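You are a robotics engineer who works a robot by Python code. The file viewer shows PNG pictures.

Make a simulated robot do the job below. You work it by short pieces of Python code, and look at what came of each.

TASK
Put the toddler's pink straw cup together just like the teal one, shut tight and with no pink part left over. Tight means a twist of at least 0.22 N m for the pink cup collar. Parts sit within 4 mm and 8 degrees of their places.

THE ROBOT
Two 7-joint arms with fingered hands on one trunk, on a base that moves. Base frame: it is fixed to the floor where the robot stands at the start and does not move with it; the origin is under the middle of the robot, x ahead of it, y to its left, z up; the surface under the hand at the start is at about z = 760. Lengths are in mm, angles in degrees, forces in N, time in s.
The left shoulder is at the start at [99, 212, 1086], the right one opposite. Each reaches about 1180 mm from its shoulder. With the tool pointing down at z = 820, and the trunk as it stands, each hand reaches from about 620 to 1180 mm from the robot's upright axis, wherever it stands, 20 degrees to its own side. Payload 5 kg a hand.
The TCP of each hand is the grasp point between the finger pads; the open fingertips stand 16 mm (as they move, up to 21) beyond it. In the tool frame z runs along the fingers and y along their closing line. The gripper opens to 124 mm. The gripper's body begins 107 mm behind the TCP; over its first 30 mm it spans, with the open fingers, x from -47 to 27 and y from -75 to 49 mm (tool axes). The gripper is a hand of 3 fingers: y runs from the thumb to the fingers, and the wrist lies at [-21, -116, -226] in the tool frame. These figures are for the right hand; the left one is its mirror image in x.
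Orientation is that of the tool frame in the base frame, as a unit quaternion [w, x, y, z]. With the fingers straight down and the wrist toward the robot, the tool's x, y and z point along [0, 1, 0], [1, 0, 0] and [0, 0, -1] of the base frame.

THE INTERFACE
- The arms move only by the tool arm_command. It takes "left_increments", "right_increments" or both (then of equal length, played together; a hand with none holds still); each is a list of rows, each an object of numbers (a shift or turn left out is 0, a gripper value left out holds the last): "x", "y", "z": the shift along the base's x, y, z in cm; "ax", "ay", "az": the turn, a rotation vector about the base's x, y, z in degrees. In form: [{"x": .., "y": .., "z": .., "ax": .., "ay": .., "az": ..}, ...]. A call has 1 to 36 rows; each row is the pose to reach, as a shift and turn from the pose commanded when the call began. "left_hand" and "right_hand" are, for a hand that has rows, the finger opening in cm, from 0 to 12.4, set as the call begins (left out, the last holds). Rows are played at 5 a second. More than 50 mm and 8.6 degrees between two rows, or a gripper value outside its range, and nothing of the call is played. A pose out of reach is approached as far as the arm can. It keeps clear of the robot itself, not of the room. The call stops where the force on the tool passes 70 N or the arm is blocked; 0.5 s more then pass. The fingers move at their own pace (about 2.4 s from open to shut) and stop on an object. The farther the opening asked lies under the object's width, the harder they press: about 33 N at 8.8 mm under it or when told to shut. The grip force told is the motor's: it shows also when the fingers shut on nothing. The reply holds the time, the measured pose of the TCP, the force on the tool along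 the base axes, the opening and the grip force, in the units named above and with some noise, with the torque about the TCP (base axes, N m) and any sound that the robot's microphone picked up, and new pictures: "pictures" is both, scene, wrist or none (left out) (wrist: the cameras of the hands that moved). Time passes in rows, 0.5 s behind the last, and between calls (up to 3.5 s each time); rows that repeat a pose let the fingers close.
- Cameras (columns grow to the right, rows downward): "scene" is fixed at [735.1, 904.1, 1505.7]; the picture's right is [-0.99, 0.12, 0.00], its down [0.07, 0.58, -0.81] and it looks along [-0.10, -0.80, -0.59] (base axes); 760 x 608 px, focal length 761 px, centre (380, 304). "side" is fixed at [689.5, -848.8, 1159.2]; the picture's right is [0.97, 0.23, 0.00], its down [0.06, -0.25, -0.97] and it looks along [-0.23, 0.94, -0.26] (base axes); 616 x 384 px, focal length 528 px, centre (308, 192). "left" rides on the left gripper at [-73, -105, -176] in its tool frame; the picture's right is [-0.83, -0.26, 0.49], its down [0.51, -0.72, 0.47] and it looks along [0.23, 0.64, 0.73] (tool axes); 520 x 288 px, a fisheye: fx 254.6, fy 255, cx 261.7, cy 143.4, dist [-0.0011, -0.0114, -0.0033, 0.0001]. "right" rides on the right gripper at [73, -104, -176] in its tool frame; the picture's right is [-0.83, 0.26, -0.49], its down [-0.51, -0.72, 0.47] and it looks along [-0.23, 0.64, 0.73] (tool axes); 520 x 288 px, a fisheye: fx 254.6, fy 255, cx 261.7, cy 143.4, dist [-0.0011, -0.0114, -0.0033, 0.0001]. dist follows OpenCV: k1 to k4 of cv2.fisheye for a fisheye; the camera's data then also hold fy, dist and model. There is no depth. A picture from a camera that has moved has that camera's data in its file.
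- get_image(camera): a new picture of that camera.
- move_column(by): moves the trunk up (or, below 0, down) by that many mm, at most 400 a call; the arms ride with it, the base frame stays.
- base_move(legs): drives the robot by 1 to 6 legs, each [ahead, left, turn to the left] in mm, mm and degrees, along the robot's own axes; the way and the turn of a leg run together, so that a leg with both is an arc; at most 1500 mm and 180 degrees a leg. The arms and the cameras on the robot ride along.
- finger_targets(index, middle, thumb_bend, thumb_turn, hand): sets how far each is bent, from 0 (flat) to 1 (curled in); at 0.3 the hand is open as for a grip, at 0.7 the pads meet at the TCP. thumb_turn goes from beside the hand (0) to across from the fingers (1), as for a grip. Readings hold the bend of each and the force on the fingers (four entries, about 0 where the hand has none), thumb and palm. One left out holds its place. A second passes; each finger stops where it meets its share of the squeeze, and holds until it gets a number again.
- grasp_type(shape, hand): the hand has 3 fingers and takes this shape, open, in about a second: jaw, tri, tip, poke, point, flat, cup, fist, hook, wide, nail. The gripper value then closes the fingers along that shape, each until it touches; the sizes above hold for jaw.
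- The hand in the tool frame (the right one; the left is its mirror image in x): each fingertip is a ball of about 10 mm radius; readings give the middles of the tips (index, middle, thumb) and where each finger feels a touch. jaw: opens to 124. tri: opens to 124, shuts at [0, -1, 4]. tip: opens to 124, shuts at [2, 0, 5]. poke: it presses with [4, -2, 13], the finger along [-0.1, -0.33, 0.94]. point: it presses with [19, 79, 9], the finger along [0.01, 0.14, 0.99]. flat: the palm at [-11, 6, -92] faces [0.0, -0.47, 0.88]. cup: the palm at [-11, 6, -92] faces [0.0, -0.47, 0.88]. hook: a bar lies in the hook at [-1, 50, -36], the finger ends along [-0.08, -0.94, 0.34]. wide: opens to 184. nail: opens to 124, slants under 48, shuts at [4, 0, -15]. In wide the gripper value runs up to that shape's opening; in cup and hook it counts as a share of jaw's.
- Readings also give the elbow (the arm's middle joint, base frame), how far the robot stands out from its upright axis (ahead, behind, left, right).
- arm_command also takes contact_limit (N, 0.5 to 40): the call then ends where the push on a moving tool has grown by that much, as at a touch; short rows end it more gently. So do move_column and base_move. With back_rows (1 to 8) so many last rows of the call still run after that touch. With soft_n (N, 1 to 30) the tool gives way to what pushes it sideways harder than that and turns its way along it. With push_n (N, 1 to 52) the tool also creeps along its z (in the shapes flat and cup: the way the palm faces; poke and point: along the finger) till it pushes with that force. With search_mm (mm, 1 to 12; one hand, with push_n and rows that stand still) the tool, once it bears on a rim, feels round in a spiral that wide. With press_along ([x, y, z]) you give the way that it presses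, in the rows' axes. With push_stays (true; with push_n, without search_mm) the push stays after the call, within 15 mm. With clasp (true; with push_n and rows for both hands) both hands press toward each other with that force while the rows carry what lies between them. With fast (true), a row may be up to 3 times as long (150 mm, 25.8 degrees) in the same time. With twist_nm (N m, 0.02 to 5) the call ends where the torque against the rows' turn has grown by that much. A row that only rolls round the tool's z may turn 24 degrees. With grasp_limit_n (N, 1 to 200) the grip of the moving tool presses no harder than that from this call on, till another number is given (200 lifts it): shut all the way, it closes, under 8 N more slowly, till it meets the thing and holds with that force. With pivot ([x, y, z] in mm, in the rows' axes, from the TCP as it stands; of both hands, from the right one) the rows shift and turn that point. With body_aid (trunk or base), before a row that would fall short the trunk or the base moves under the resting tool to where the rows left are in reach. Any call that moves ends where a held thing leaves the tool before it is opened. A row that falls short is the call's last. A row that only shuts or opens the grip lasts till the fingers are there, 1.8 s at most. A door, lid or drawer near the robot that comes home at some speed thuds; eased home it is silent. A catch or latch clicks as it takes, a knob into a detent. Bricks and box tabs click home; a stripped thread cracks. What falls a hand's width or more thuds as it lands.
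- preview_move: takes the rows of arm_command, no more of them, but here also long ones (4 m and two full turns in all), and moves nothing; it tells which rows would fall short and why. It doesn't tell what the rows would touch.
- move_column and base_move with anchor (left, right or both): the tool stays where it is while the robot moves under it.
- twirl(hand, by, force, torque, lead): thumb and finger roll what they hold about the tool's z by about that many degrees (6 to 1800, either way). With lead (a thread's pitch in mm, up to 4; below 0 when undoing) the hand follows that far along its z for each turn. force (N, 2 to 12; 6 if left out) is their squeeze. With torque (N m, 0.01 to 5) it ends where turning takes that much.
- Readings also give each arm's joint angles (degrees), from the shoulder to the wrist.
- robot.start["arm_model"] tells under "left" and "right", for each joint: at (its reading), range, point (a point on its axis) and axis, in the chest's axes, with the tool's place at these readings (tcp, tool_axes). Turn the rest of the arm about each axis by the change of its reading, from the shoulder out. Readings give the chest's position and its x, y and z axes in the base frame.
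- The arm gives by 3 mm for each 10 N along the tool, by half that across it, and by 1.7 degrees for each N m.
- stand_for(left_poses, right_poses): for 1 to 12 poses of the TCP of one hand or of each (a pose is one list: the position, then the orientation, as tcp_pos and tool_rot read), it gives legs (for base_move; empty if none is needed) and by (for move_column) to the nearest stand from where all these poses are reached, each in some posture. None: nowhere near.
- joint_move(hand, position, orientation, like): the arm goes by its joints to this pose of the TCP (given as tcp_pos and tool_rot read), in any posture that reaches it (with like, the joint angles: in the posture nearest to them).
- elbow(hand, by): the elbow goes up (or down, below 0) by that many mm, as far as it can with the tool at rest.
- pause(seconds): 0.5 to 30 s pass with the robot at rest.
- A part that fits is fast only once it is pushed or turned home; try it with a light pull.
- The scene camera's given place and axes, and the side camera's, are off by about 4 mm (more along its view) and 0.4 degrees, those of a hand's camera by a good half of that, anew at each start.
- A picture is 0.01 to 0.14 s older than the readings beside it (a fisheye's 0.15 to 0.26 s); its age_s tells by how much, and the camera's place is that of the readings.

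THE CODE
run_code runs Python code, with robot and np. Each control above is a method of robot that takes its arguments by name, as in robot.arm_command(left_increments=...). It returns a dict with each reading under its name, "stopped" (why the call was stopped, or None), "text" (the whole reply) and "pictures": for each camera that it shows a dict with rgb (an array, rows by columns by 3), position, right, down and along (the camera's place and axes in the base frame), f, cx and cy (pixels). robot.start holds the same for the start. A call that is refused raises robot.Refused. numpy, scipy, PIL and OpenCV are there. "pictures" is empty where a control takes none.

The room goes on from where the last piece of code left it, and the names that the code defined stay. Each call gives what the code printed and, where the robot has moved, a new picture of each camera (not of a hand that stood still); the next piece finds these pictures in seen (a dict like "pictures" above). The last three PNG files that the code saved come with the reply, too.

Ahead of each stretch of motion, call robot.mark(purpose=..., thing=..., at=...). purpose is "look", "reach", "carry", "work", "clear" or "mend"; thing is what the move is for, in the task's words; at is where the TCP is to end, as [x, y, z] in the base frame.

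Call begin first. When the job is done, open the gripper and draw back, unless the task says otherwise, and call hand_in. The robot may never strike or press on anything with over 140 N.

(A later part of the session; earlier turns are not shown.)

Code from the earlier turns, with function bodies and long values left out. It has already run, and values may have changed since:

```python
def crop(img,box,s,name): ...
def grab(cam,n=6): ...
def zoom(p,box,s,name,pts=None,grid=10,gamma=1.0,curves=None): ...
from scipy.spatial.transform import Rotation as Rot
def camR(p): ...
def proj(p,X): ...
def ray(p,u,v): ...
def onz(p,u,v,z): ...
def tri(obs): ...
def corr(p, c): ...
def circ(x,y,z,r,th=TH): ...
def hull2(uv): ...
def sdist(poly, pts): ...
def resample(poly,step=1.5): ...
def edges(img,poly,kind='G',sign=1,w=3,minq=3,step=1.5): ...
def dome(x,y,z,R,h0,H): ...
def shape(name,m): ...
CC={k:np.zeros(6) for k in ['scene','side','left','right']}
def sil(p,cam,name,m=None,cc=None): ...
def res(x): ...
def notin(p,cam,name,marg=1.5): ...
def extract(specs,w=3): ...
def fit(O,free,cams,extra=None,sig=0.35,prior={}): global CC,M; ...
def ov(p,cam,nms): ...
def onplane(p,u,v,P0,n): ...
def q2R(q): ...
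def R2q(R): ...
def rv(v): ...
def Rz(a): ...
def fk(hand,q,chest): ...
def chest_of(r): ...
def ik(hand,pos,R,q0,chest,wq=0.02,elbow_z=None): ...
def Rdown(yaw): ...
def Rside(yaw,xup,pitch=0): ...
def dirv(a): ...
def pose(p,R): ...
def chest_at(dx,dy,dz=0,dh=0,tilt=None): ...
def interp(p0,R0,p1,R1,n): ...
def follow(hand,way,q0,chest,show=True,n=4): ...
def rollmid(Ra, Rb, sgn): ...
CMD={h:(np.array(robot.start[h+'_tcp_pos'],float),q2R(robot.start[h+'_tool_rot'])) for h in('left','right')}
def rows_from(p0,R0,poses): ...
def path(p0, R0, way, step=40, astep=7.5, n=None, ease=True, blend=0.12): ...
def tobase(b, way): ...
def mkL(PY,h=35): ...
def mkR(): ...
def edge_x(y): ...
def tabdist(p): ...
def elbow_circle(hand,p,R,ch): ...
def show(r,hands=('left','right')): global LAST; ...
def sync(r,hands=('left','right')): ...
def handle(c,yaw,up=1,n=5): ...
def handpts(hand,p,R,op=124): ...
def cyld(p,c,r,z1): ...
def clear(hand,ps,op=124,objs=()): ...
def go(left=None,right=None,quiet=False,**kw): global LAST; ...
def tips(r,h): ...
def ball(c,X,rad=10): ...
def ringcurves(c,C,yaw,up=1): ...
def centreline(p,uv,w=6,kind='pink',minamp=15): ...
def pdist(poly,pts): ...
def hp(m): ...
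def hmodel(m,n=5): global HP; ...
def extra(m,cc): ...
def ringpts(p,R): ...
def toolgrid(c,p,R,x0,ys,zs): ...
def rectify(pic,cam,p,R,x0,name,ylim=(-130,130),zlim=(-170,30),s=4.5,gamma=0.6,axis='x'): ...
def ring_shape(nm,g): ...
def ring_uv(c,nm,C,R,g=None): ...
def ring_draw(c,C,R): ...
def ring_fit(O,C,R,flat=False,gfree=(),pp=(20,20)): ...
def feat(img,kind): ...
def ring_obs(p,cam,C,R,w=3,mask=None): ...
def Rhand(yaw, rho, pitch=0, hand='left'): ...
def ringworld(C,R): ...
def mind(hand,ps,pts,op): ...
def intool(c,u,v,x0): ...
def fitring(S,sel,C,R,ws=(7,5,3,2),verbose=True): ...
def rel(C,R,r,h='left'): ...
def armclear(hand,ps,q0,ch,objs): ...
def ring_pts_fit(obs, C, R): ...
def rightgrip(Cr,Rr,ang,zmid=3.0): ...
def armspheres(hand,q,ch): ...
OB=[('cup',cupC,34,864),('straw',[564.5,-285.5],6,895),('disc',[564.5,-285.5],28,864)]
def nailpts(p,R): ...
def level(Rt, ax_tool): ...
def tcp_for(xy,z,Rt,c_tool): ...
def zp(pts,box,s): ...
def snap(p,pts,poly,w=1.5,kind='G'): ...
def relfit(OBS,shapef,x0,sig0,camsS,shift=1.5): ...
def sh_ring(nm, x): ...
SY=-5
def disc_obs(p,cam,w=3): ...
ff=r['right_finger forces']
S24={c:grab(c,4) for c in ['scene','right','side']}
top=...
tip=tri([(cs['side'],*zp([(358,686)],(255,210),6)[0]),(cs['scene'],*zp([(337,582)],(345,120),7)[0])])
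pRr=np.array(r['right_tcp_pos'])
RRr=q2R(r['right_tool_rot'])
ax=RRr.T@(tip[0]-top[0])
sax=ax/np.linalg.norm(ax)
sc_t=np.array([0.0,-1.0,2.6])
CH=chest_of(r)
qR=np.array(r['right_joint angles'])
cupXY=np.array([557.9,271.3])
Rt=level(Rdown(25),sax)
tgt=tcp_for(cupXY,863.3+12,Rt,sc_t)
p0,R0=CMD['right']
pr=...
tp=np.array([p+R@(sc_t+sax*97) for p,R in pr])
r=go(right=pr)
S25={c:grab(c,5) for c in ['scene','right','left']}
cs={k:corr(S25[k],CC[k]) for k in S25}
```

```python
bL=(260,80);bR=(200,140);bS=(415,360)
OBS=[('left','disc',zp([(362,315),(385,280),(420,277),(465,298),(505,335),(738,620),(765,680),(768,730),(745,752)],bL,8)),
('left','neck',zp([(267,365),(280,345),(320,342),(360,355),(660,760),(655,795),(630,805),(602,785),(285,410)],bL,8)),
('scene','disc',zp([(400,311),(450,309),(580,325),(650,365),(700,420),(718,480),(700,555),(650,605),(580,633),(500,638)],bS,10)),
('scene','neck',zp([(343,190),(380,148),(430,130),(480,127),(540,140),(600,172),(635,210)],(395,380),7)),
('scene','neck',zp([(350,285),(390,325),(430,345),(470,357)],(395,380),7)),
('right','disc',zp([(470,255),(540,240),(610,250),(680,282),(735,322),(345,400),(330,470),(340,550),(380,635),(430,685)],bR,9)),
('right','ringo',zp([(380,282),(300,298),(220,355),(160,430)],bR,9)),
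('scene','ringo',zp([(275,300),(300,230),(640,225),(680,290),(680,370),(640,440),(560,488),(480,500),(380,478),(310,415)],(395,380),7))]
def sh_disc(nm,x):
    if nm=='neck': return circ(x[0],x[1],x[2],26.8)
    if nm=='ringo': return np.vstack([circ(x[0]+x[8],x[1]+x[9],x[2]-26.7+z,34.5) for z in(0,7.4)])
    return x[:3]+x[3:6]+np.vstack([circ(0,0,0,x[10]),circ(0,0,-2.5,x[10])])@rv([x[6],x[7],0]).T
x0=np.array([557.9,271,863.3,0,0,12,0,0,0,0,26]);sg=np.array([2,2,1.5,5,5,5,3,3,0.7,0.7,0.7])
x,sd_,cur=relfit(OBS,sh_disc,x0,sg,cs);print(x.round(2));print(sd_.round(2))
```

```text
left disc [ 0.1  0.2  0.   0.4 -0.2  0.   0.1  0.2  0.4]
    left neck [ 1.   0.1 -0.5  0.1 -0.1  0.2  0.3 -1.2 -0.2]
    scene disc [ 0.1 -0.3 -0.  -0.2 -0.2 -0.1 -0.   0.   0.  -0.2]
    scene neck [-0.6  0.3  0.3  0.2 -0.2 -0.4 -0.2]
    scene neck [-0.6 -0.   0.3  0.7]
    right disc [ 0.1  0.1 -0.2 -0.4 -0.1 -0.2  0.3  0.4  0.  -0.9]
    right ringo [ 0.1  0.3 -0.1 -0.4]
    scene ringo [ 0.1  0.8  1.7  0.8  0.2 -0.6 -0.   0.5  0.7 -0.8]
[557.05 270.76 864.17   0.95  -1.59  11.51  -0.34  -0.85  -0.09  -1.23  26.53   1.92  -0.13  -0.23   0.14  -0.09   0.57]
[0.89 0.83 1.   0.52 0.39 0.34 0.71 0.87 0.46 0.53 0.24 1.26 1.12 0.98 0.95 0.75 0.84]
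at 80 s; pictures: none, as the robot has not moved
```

```python
p0,R0=CMD['right'];sh=np.array([-1.9,2.1,0])
r=go(right=[(p0+sh*0.7+[0,0,-1],R0)]+[(p0+sh+[0,0,-z],R0) for z in(2.5,4,5.5,7,8,9,10,11)],contact_limit=2.0)
S26={c:grab(c,4) for c in ['scene','right','left']};cs={k:corr(S26[k],CC[k]) for k in S26}
zoom(S26['left'],(260,80,400,220),7,'a.png',gamma=0.9)
zoom(S26['scene'],(415,360,515,460),8,'c.png',gamma=0.9)
```

```text
right meas-cmd [ 0.2 -1.1  7.4] [0.05 0.03 0.07]
  (synced)
stopped: stopped in row 6 (right hand): the force on the tool changed by as much as was asked; the commanded pose now lies on the row's line, as far along as the tool got t 81.9
   right_tcp_pos: [557.2, 272.7, 874.3]
   right_tool_rot: [-0.012, 0.537, 0.844, -0.012]
   right_contact_force: [-0.3, 0.4, 0.6]
   right_torque: [0.0, -0.01, -0.02]
   right_width: 44.2
   right_grasp_force: 5.7
   right_shape: tri
   right_bend: [0.56, 0.56, 0.55, 1.0]
   right_finger forces: [2.3, 3.5, 0.1, 0.1, 5.3, 0.0]
   right_fingertips: [[11.8, 31.0, 5.2], [-11.3, 32.1, 4.4], [-0.1, -35.3, 3.8]]
   right_touch: [[9.2, 24.3, 1.5], [-9.4, 25.6, 2.8], [0.2, -26.4, 2.8]]
   right_joint angles: [109.9, 26.5, -67.6, 102.8, 51.3, -85.0, 50.4]
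   right_elbow: [352.8, -199.8, 979.8]
   right joints allow a turn about the tool's z of: [150.0, -200.0]
   robot x, y, heading: [-223.7, 127.4, 6.7]
   chest position: [-140.7, 138.9, 1098.8]
   stopped in row 6 (right hand): the force on the tool changed by as much as was asked; the commanded pose now lies on the row's line, as far along as the tool got
at 82 s; pictures: scene, side, a.png, c.png
```

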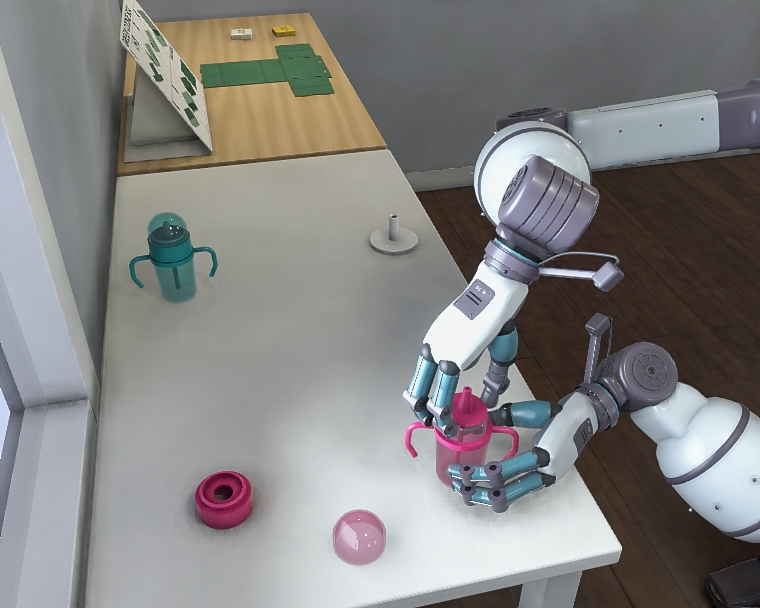

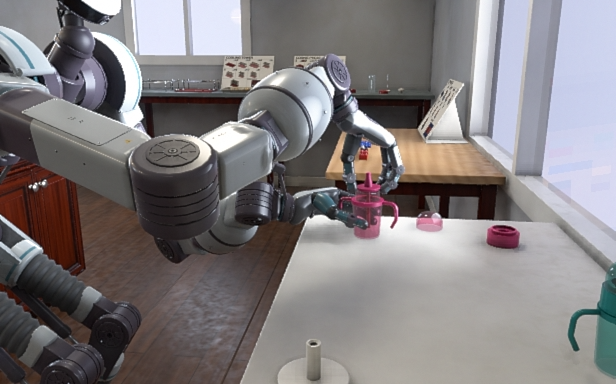

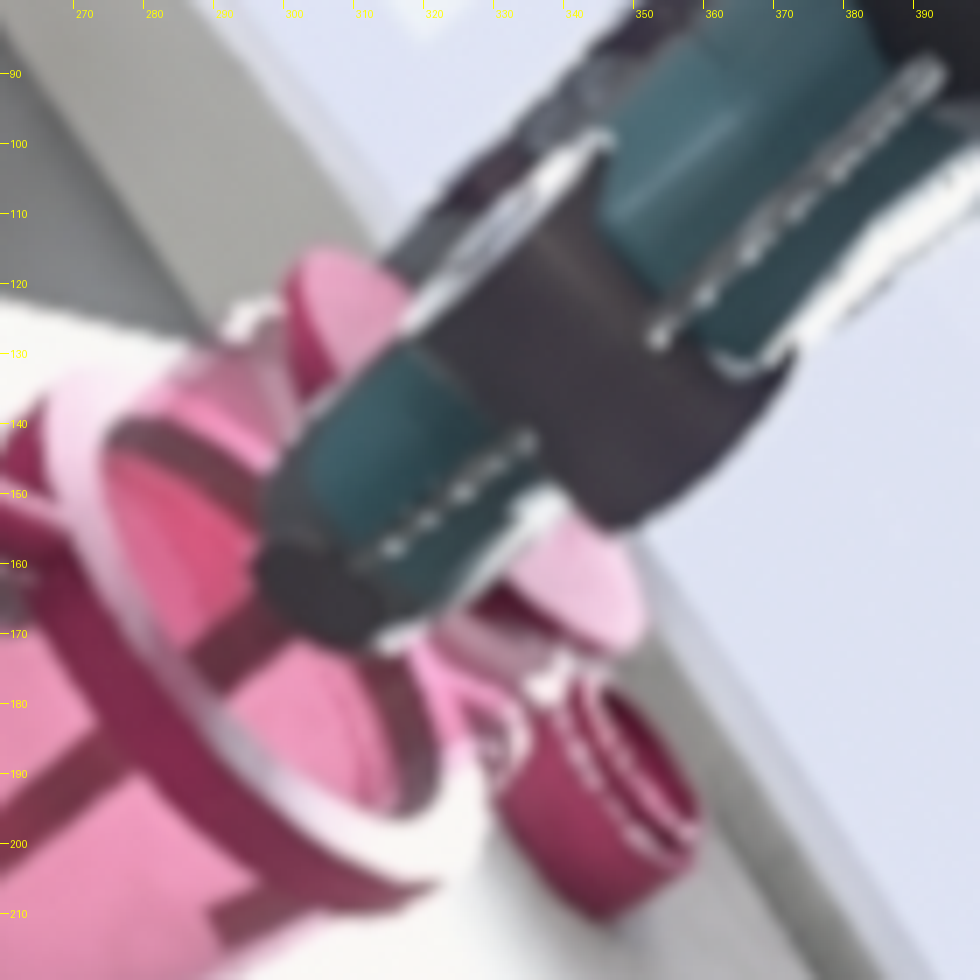

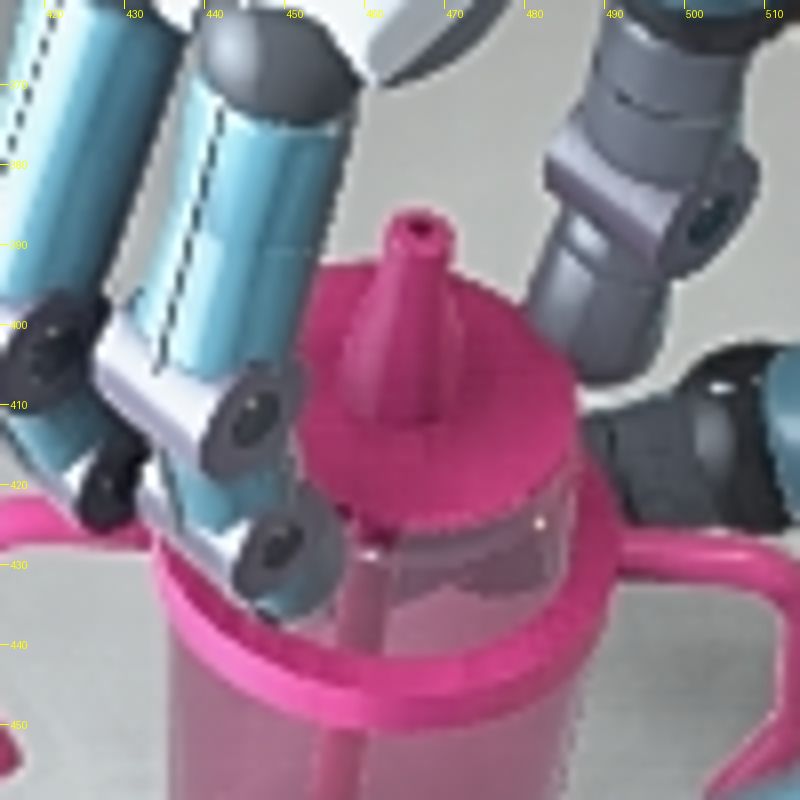

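```python
r=go(right=[CMD['right']]*10,push_n=2)
S26={c:grab(c,4) for c in ['scene','right','left']};cs={k:corr(S26[k],CC[k]) for k in S26}
zoom(S26['left'],(260,80,400,220),7,'a.png',gamma=0.9)
zoom(S26['scene'],(415,360,515,460),8,'c.png',gamma=0.9)
```

```text
right meas-cmd [-1.  1. -2.] [-0.06 -0.1   0.  ]
  (synced)
stopped: None t 84.3
   right_tcp_pos: [556.2, 273.7, 872.3]
   right_tool_rot: [-0.011, 0.537, 0.844, -0.012]
   right_contact_force: [0.9, -0.1, 1.7]
   right_mean force: [1.24, -0.21, 1.4]
   right_torque: [-0.04, -0.09, 0.0]
   right_width: 44.3
   right_grasp_force: 6.6
   right_shape: tri
   right_bend: [0.56, 0.56, 0.55, 1.0]
   right_finger forces: [2.7, 4.5, 0.1, 0.1, 5.7, 0.0]
   right_fingertips: [[11.8, 31.0, 5.2], [-11.3, 32.1, 4.4], [1.6, -34.9, 4.2]]
   right_touch: [[9.3, 24.1, 2.0], [-9.8, 25.1, 4.2], [0.4, -26.1, 3.1]]
   right_joint angles: [109.8, 26.6, -67.6, 102.8, 51.1, -84.9, 50.4]
   right_elbow: [349.7, -202.2, 975.7]
   right joints allow a turn about the tool's z of: [150.0, -200.0]
   robot x, y, heading: [-223.7, 127.4, 6.7]
   chest position: [-140.8, 138.8, 1098.9]
at 84 s; pictures: scene, side, a.png, c.png
```

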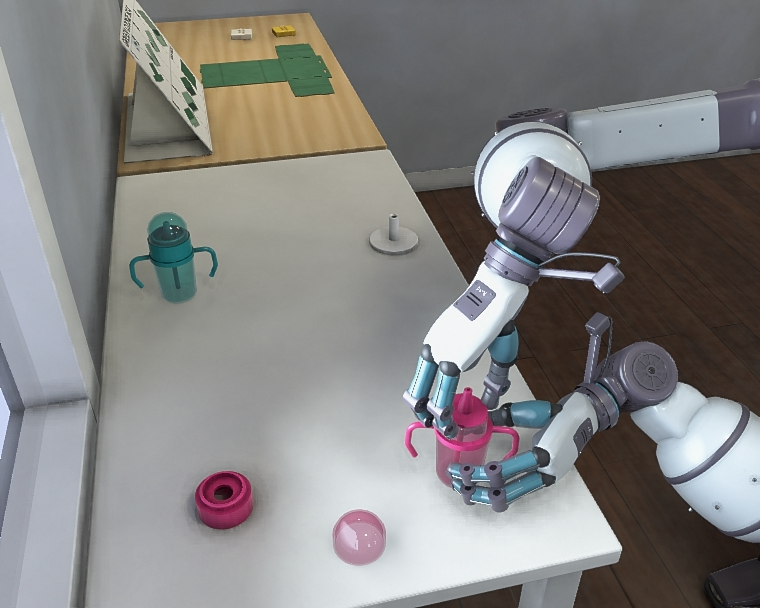

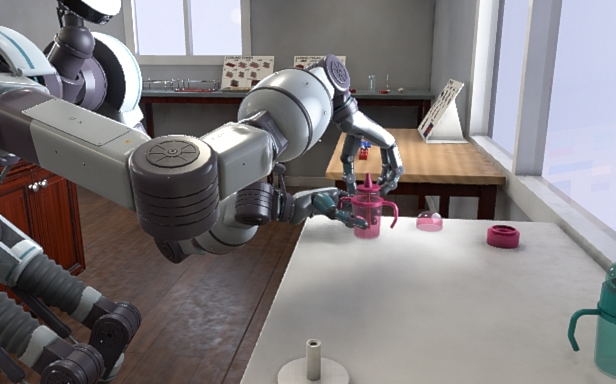

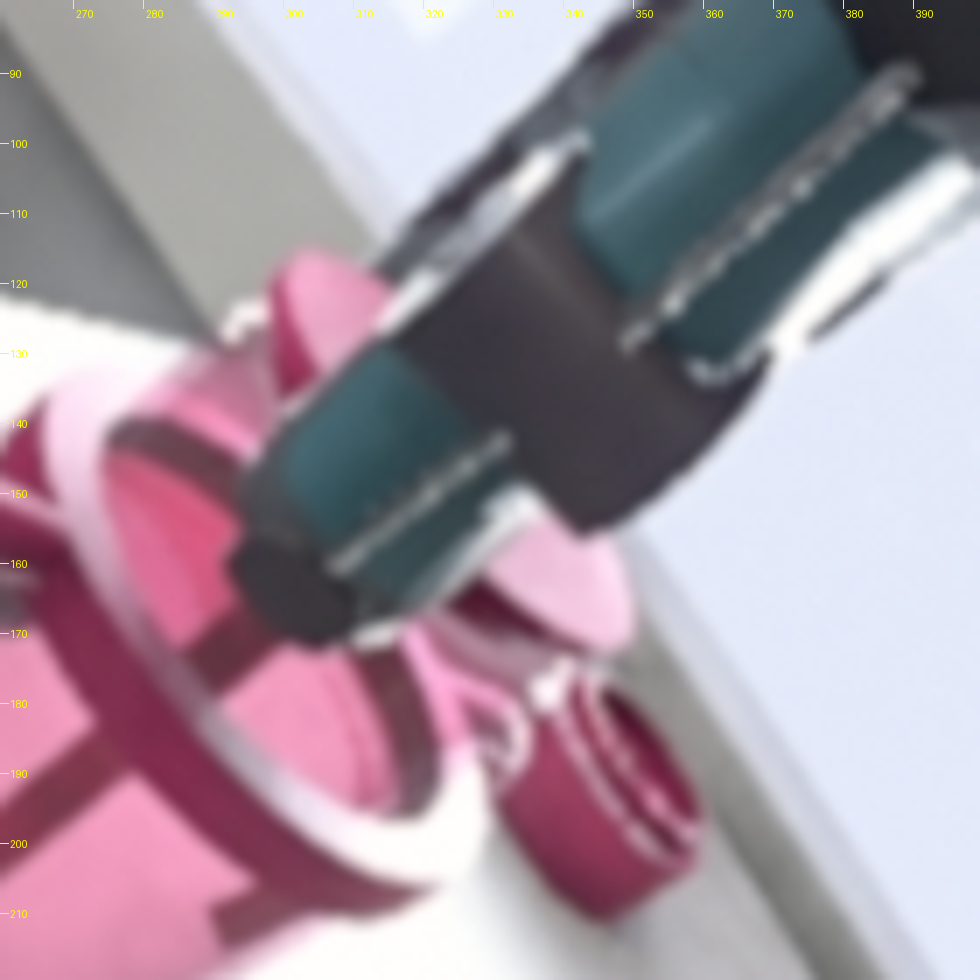

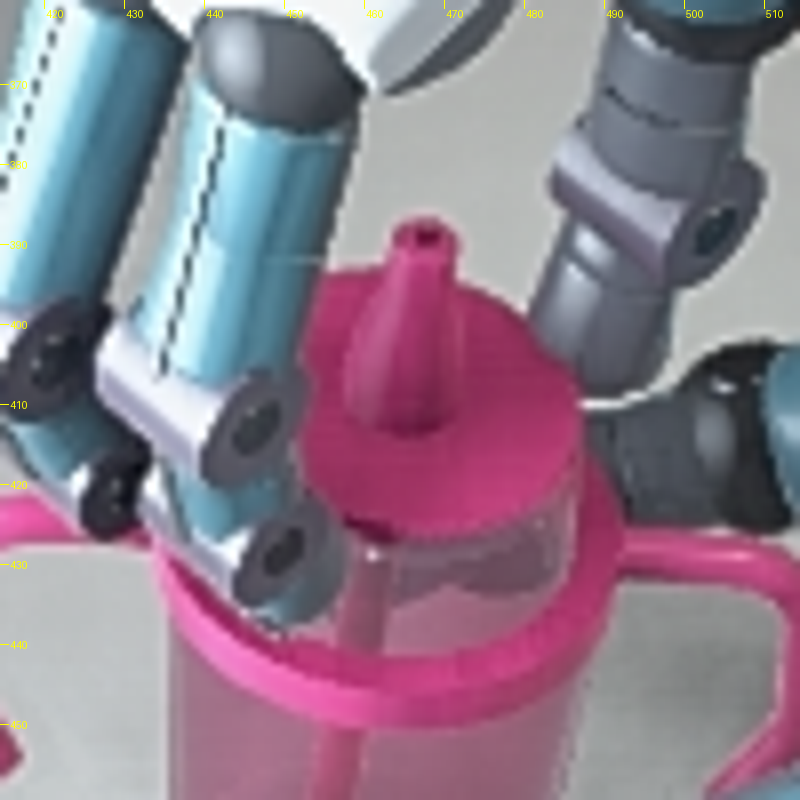

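```python
p0,R0=CMD['right']
robot.mark(purpose='clear',thing='pink straw with spout',at=[float(v) for v in p0+[0,0,58]])
r=go(right=[(p0,R0)]*3+[(p0+[0,0,z],R0) for z in(8,24,44,58)],right_hand=8.0,quiet=True)
print(r['text'].split('\n')[-3:],r['right_tcp_pos'])
S27={c:grab(c,4) for c in ['scene','right','left']};cs={k:corr(S27[k],CC[k]) for k in S27}
zoom(S27['left'],(240,90,380,230),7,'a.png',gamma=0.9)
zoom(S27['scene'],(400,370,530,490),8,'c.png',gamma=0.9)
```

```text
right meas-cmd [-0.3  0.1  1.7] [ 0.12  0.19 -0.  ]
['stands out: [883.0, 297.0, 378.0, 474.0]', 'chest position: [-140.7, 139.0, 1098.9]', 'chest axes: [[0.8022, 0.0952, -0.5894], [-0.1179, 0.993, 0.0], [0.5853, 0.0695, 0.8078]]'] [555.9, 273.8, 932.0]
at 87 s; pictures: scene, right, side, a.png, c.png
```

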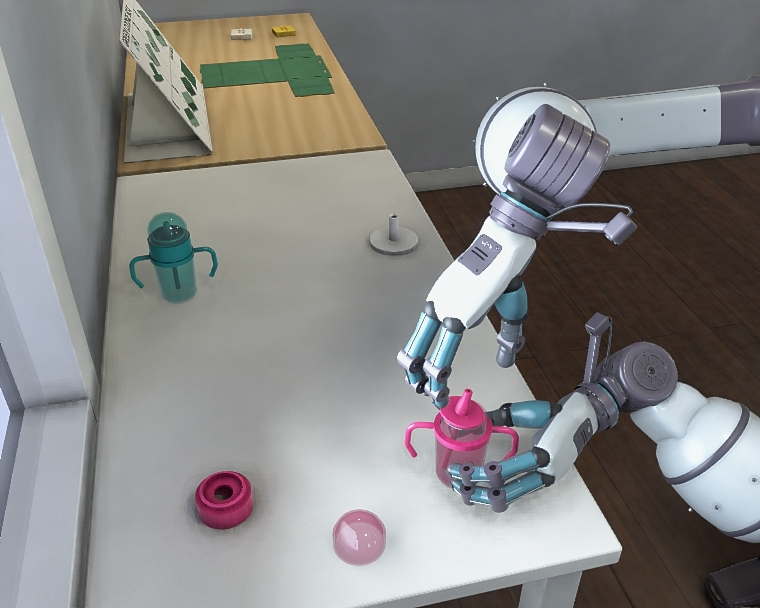

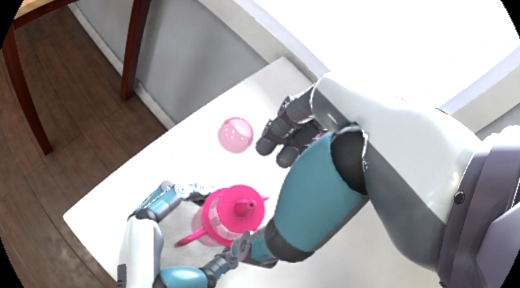

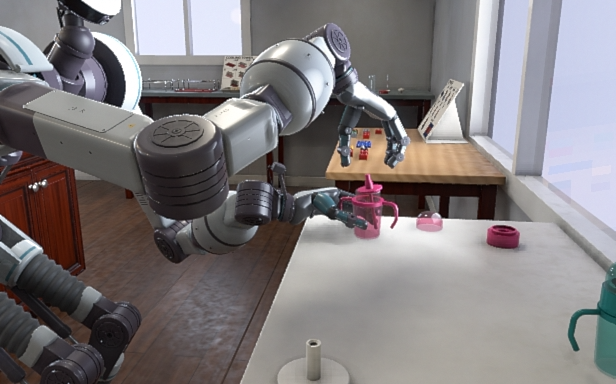

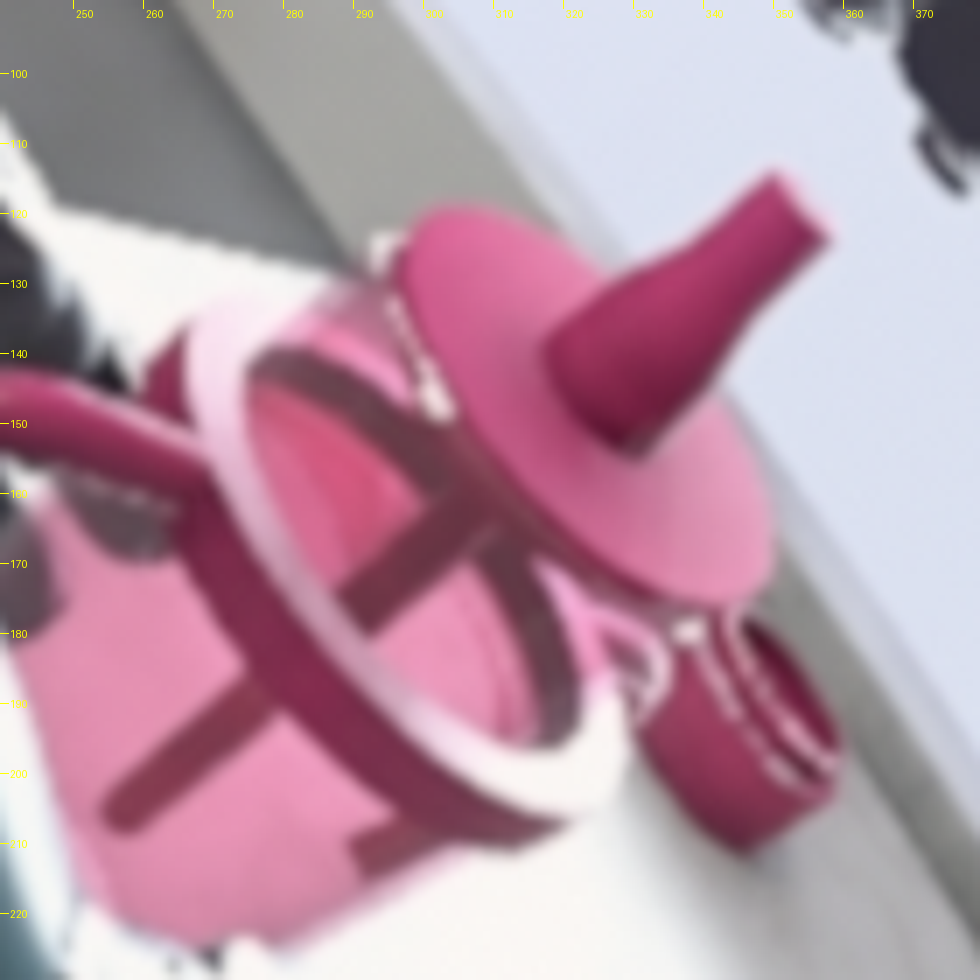

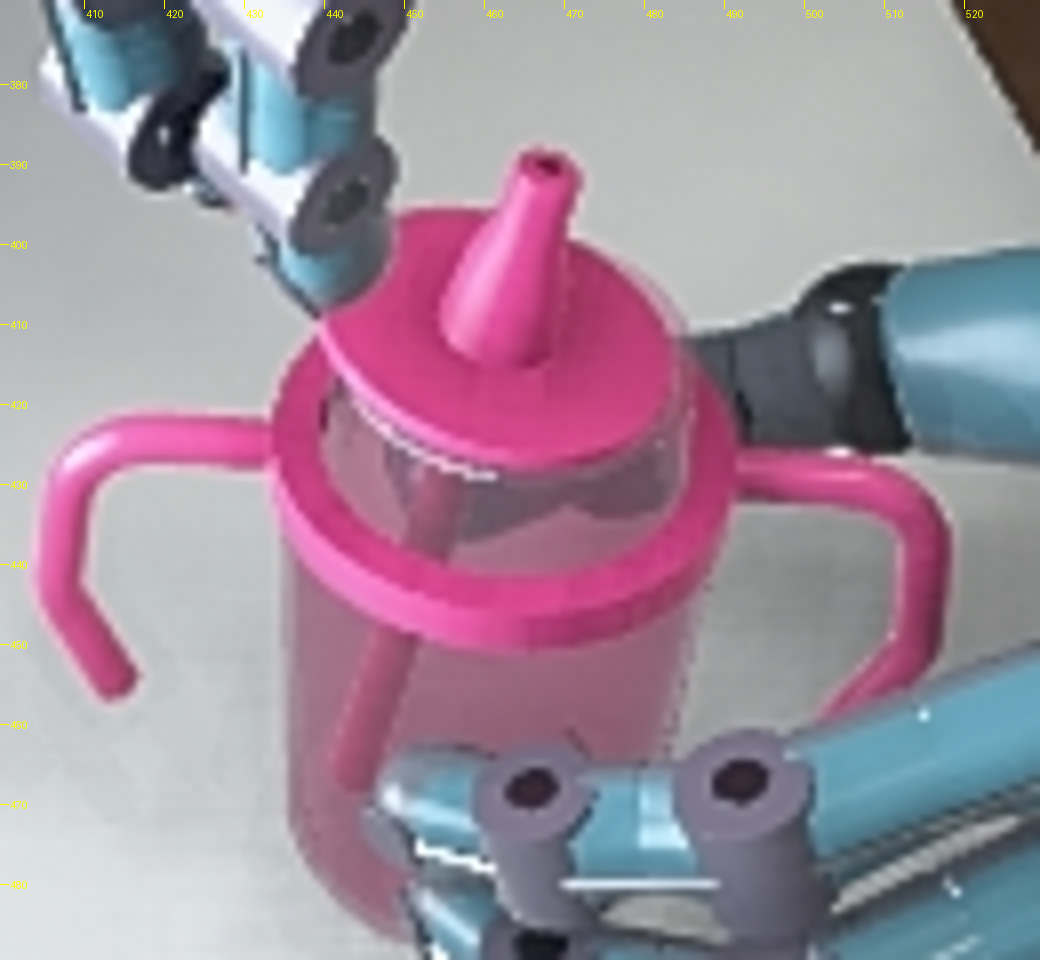

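```python
bL=(240,90);bS=(400,370)
top=tri([(cs['left'],*zp([(803,207)],bL,7)[0]),(cs['scene'],*zp([(547,165)],bS,8)[0])])
tip=tri([(cs['left'],*zp([(118,815)],bL,7)[0]),(cs['scene'],*zp([(350,778)],bS,8)[0])])
a=top[0]-tip[0];a/=np.linalg.norm(a);print(top,tip,a,np.degrees(np.arccos(a[2])))
OBS=[('left','disc',zp([(410,240),(440,208),(480,205),(540,228),(600,272),(735,400),(768,470),(777,540),(762,585),(730,605),(670,592),(590,548),(510,470),(440,370),(408,290)],bL,7)),
('left','neck',zp([(267,365),(280,345),(320,342),(360,355),(660,760),(655,795),(630,805),(602,785),(285,410)],(260,80),8)),
('scene','disc',zp([(410,212),(470,208),(590,248),(650,300),(678,360),(660,420),(600,458),(520,470),(440,452),(370,410),(330,350)],bS,8)),
('scene','neck',zp([(343,190),(380,148),(430,130),(480,127),(540,140),(600,172),(635,210)],(395,380),7)),
('scene','neck',zp([(350,285),(390,325),(430,345),(470,357)],(395,380),7))]
def sh_disc(nm,x):
    if nm=='neck': return circ(x[0],x[1],x[2],26.8)
    return x[:3]+x[3:6]+circ(0,0,0,x[8])@rv([x[6],x[7],0]).T
x0=np.array([557.5,271,864,0,0,4,0,-10,26.4]);sg=np.array([2,2,1.5,5,5,5,8,8,0.4])
x,sd_,cur=relfit(OBS,sh_disc,x0,sg,cs);print(x.round(2));print(sd_.round(2))
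D=sh_disc('disc',x)-x[:3];i=D[:,2].argmin();j=D[:,2].argmax();print('low',D[i],np.hypot(*D[i][:2]),'high',D[j],np.hypot(*D[j][:2]))
zoom(S27['right'],(190,165,290,265),9,'a.png',gamma=1.5)
zoom(S27['scene'],(430,380,500,445),14,'b.png',gamma=1.1,curves=cur['scene'])
```

```text
(array([554.8, 269.9, 899.5]), [0.0, 0.0]) (array([578.5, 273.6, 777.7]), [0.4, 0.4]) [-0.19 -0.03  0.98] 11.141155817694834
    left disc [-0.5 -0.2  0.3  0.2 -0.4  1.4  0.7 -0.5 -0.8  0.1  0.1  0.6  0.3 -0.1 -0.2]
    left neck [ 1.   0.1 -0.5  0.1  0.   0.3  0.3 -1.1 -0.2]
    scene disc [ 0.   0.3  0.4  0.4  0.4 -0.2 -0.3  0.5  0.9  0.8 -0.1]
    scene neck [-0.4  0.5  0.5  0.3 -0.1 -0.4 -0.2]
    scene neck [-0.6 -0.1  0.2  0.5]
[557.53 270.93 864.24   3.5    0.56   4.74   0.25 -10.68  26.97   1.55  -0.09   0.35   0.59]
[1.05 1.01 0.98 0.55 0.39 0.32 0.67 0.79 0.25 1.42 1.23 0.9  0.91]
low [-23.01   0.57  -0.25] 23.01644942061104 high [30.    0.55  9.74] 30.006096630165153
at 87 s; pictures: a.png, b.png
```

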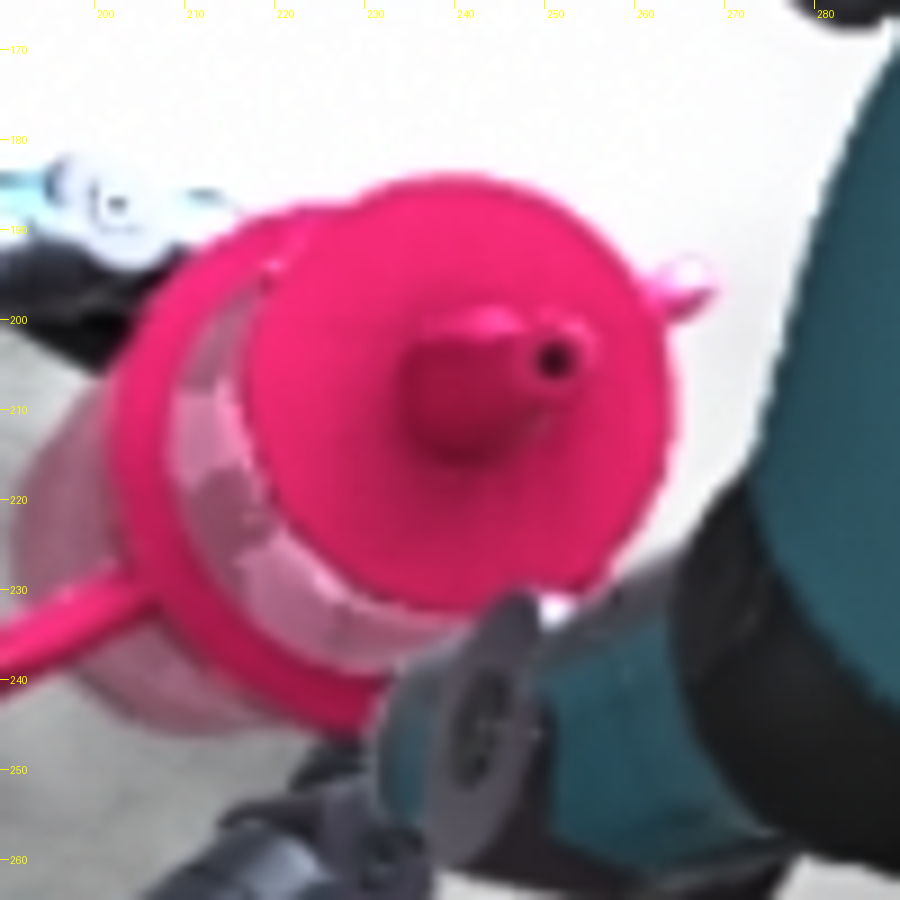

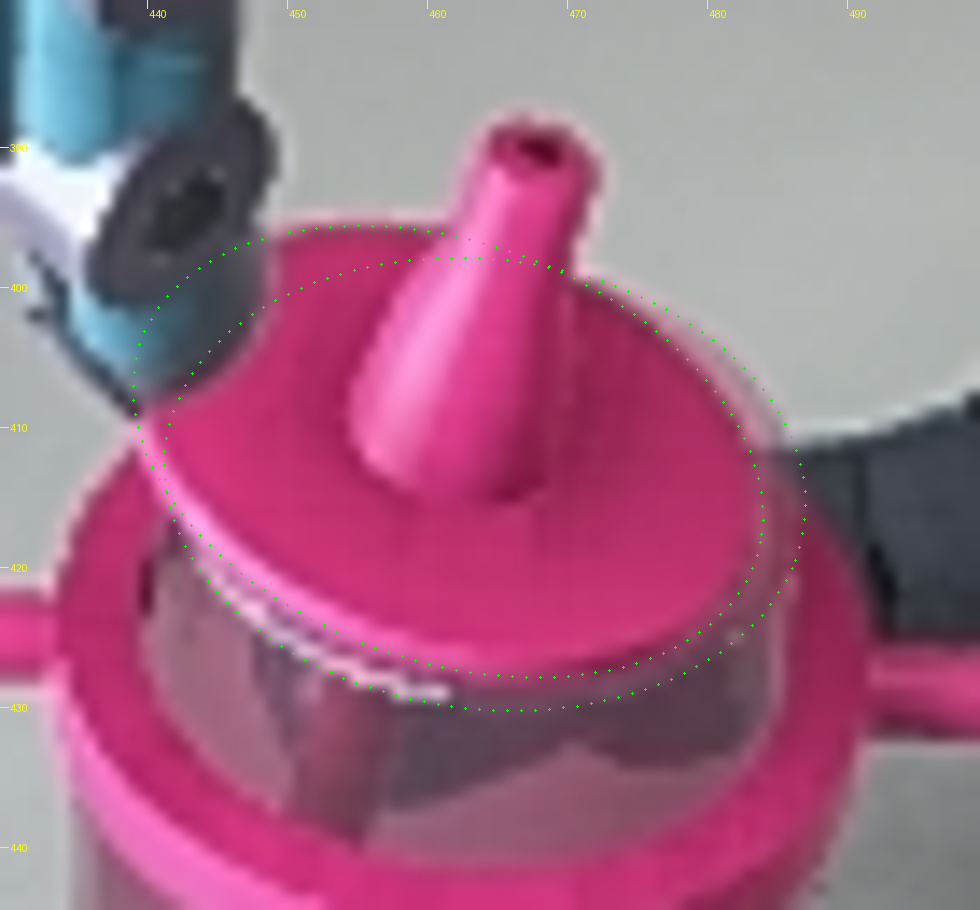

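```python
a=np.array([-0.188,-0.015,0.982]);G=np.array([557.9,271.0,884.6])
w=np.cross([0,0,1.],a);Rtilt=Rot.from_rotvec(w/np.linalg.norm(w)*np.arcsin(np.linalg.norm(w))).as_matrix()@Rdown(25)
g_t=np.array([0.3,2.5,4.3])
tgt=G-Rtilt@g_t;print(tgt)
robot.mark(purpose='mend',thing='pink straw with spout',at=[float(v) for v in tgt])
CMD['right']=(CMD['right'][0]+[0,0,2],CMD['right'][1])
pr=path(*CMD['right'],[(tgt+a*22,Rtilt),(tgt,Rtilt)],step=9,astep=3.5)+[(tgt,Rtilt)]
print(len(pr),armclear('right',pr,r['right_joint angles'],chest_of(r),OB))
r=go(right=pr,right_hand=2.4,quiet=True);print(r['stopped'],r['right_tcp_pos'],r['right_fingertips'],r['right_finger forces'])
S28={c:grab(c,4) for c in ['scene','right','left','side']};cs={k:corr(S28[k],CC[k]) for k in S28}
T=tips(r,'right');sp=[G+a*s for s in np.arange(-15,16,2.)]
zoom(S28['left'],(270,70,400,200),7,'a.png',gamma=0.9,curves=[ball(cs['left'],t,8.5) for t in T]+[proj(cs['left'],sp)])
zoom(S28['scene'],(420,360,520,450),9,'b.png',gamma=0.9,curves=[ball(cs['scene'],t,8.5) for t in T]+[proj(cs['scene'],sp)])
zoom(S28['right'],(205,150,305,250),9,'c.png',gamma=0.9,curves=[ball(cs['right'],t,8.5) for t in T]+[proj(cs['right'],sp)])
```

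```text
[554.99 269.61 888.4 ]
9 ({'table': 172, 'cup': 202, 'straw': 165, 'disc': 156}, array([109,  29, -69, 111,  38, -83,  54]), np.float64(0.0))
right meas-cmd [ 0.3 -0.3 -2.4] [0.16 0.51 0.19]
None [555.3, 269.3, 886.0] [[12.3, 21.8, 4.7], [-11.8, 21.1, 4.6], [0.2, -23.1, 3.9]] [0.0, 0.1, 0.0, 0.0, 0.0, 0.0]
at 90 s; pictures: scene, right, side, a.png, b.png, c.png
```

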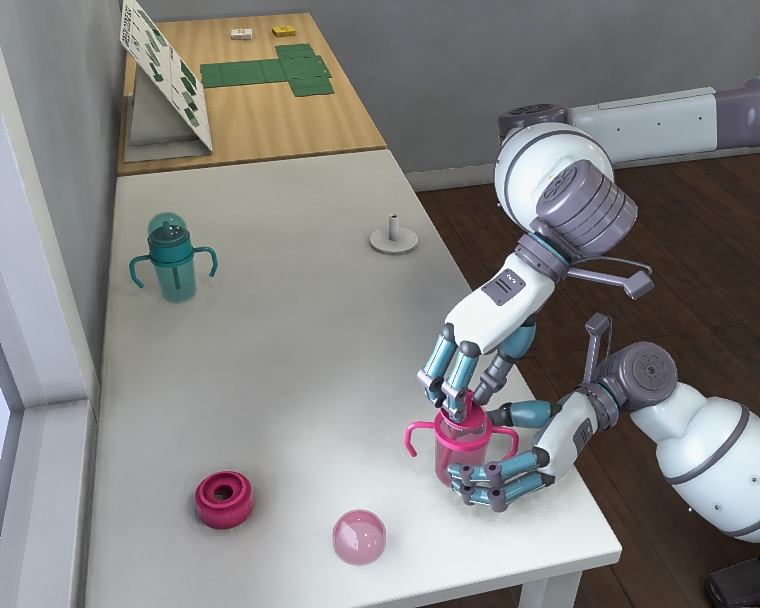

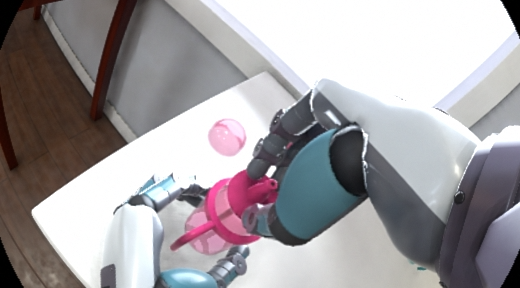

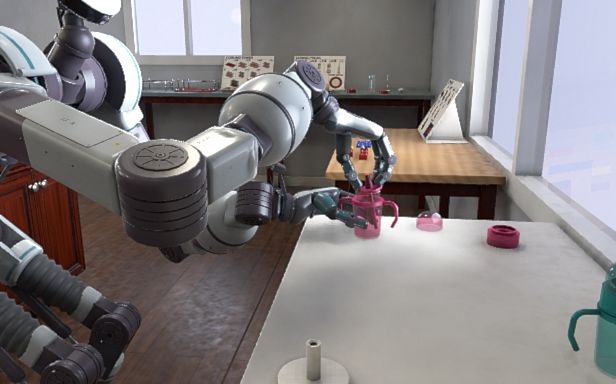

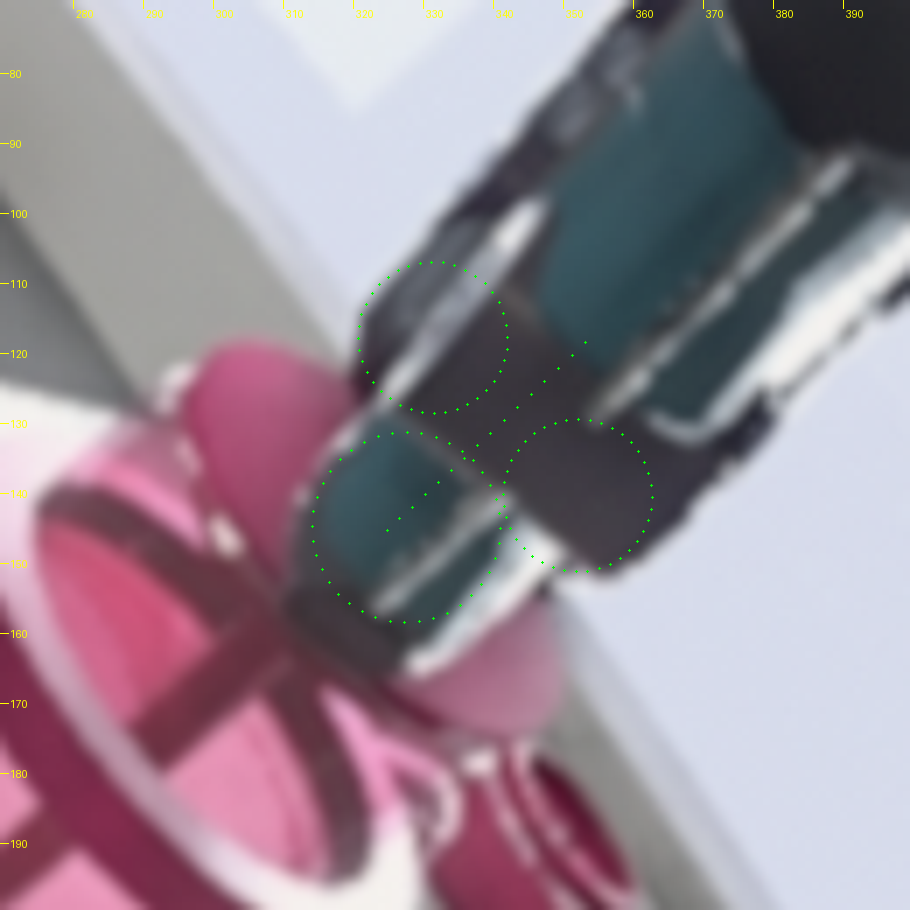

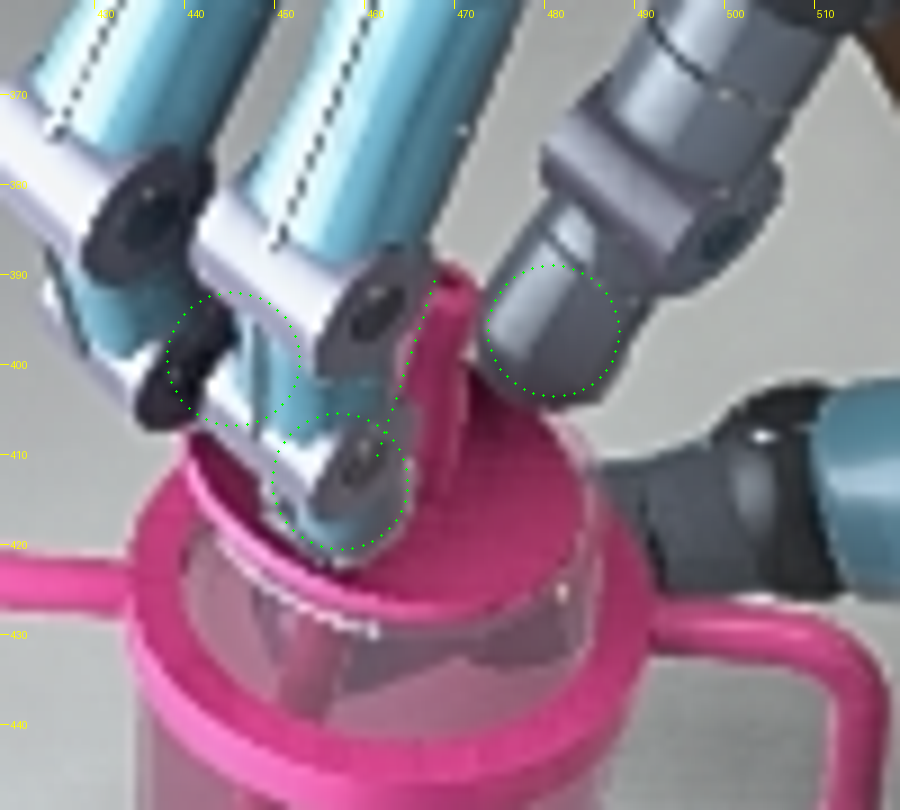

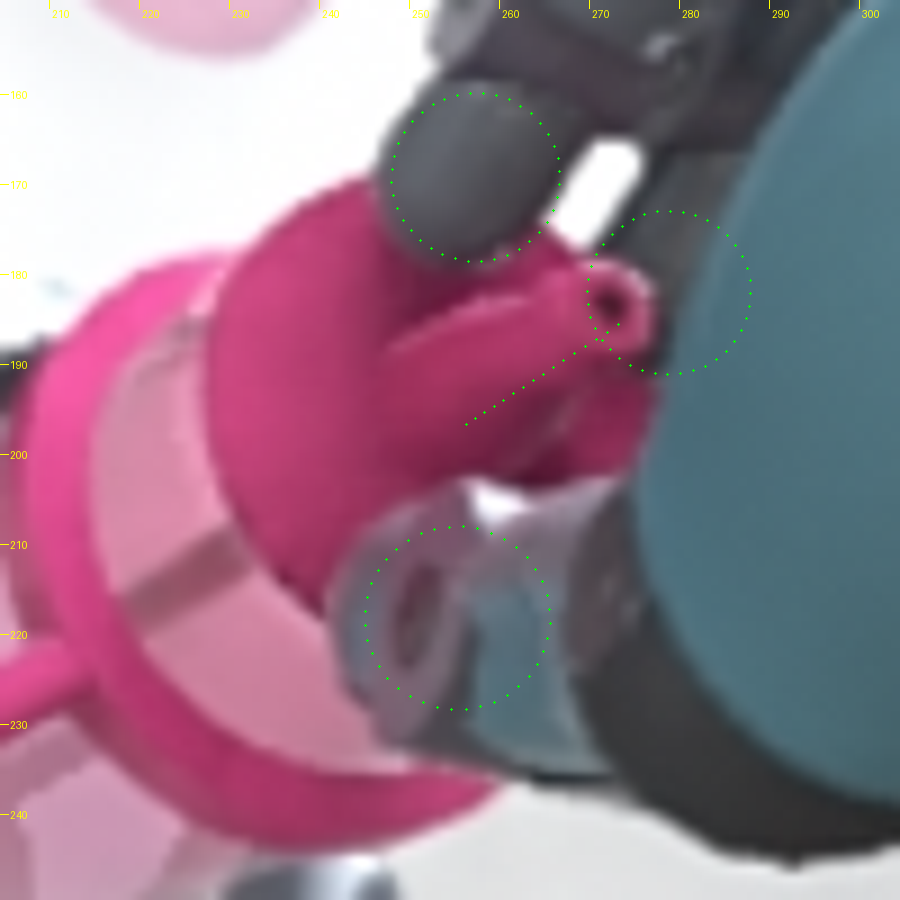

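```python
p0=CMD['right'][0]+a*1.8+[0,1.0,0]
r=go(right=[(p0,Rtilt)]*8,right_hand=0.0,grasp_limit_n=4.5)
S29={c:grab(c,4) for c in ['scene','right','left','side']};cs={k:corr(S29[k],CC[k]) for k in S29}
zoom(S29['scene'],(410,360,530,490),7,'b.png',gamma=0.9)
zoom(S29['right'],(205,150,305,250),8,'c.png',gamma=0.9)
```

```text
right meas-cmd [ 1.   0.1 -2.3] [0.16 0.51 0.19]
stopped: None t 91.2
   right_tcp_pos: [555.7, 270.7, 887.9]
   right_tool_rot: [0.071, 0.534, 0.841, 0.056]
   right_contact_force: [-0.2, 0.7, 0.2]
   right_mean force: [-0.13, 0.03, 0.31]
   right_torque: [0.0, -0.02, 0.04]
   right_width: 5.8
   right_grasp_force: 3.8
   right_shape: tri
   right_bend: [0.68, 0.68, 0.68, 1.0]
   right_finger forces: [2.2, 2.0, 0.0, 0.0, 2.8, 0.0]
   right_fingertips: [[11.9, 11.9, 5.2], [-12.4, 12.5, 5.3], [0.5, -14.2, 2.5]]
   right_touch: [[5.8, 8.1, 7.3], [-6.5, 8.6, 10.0], [-1.2, -4.4, 5.3]]
   right_joint angles: [109.3, 29.1, -69.6, 110.6, 39.2, -82.5, 54.7]
   right_elbow: [341.3, -221.8, 974.9]
   right joints allow a turn about the tool's z of: [110.0, -220.0]
   robot x, y, heading: [-223.7, 127.4, 6.7]
   chest position: [-140.8, 138.9, 1099.3]
at 91 s; pictures: scene, right, side, b.png, c.png
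```

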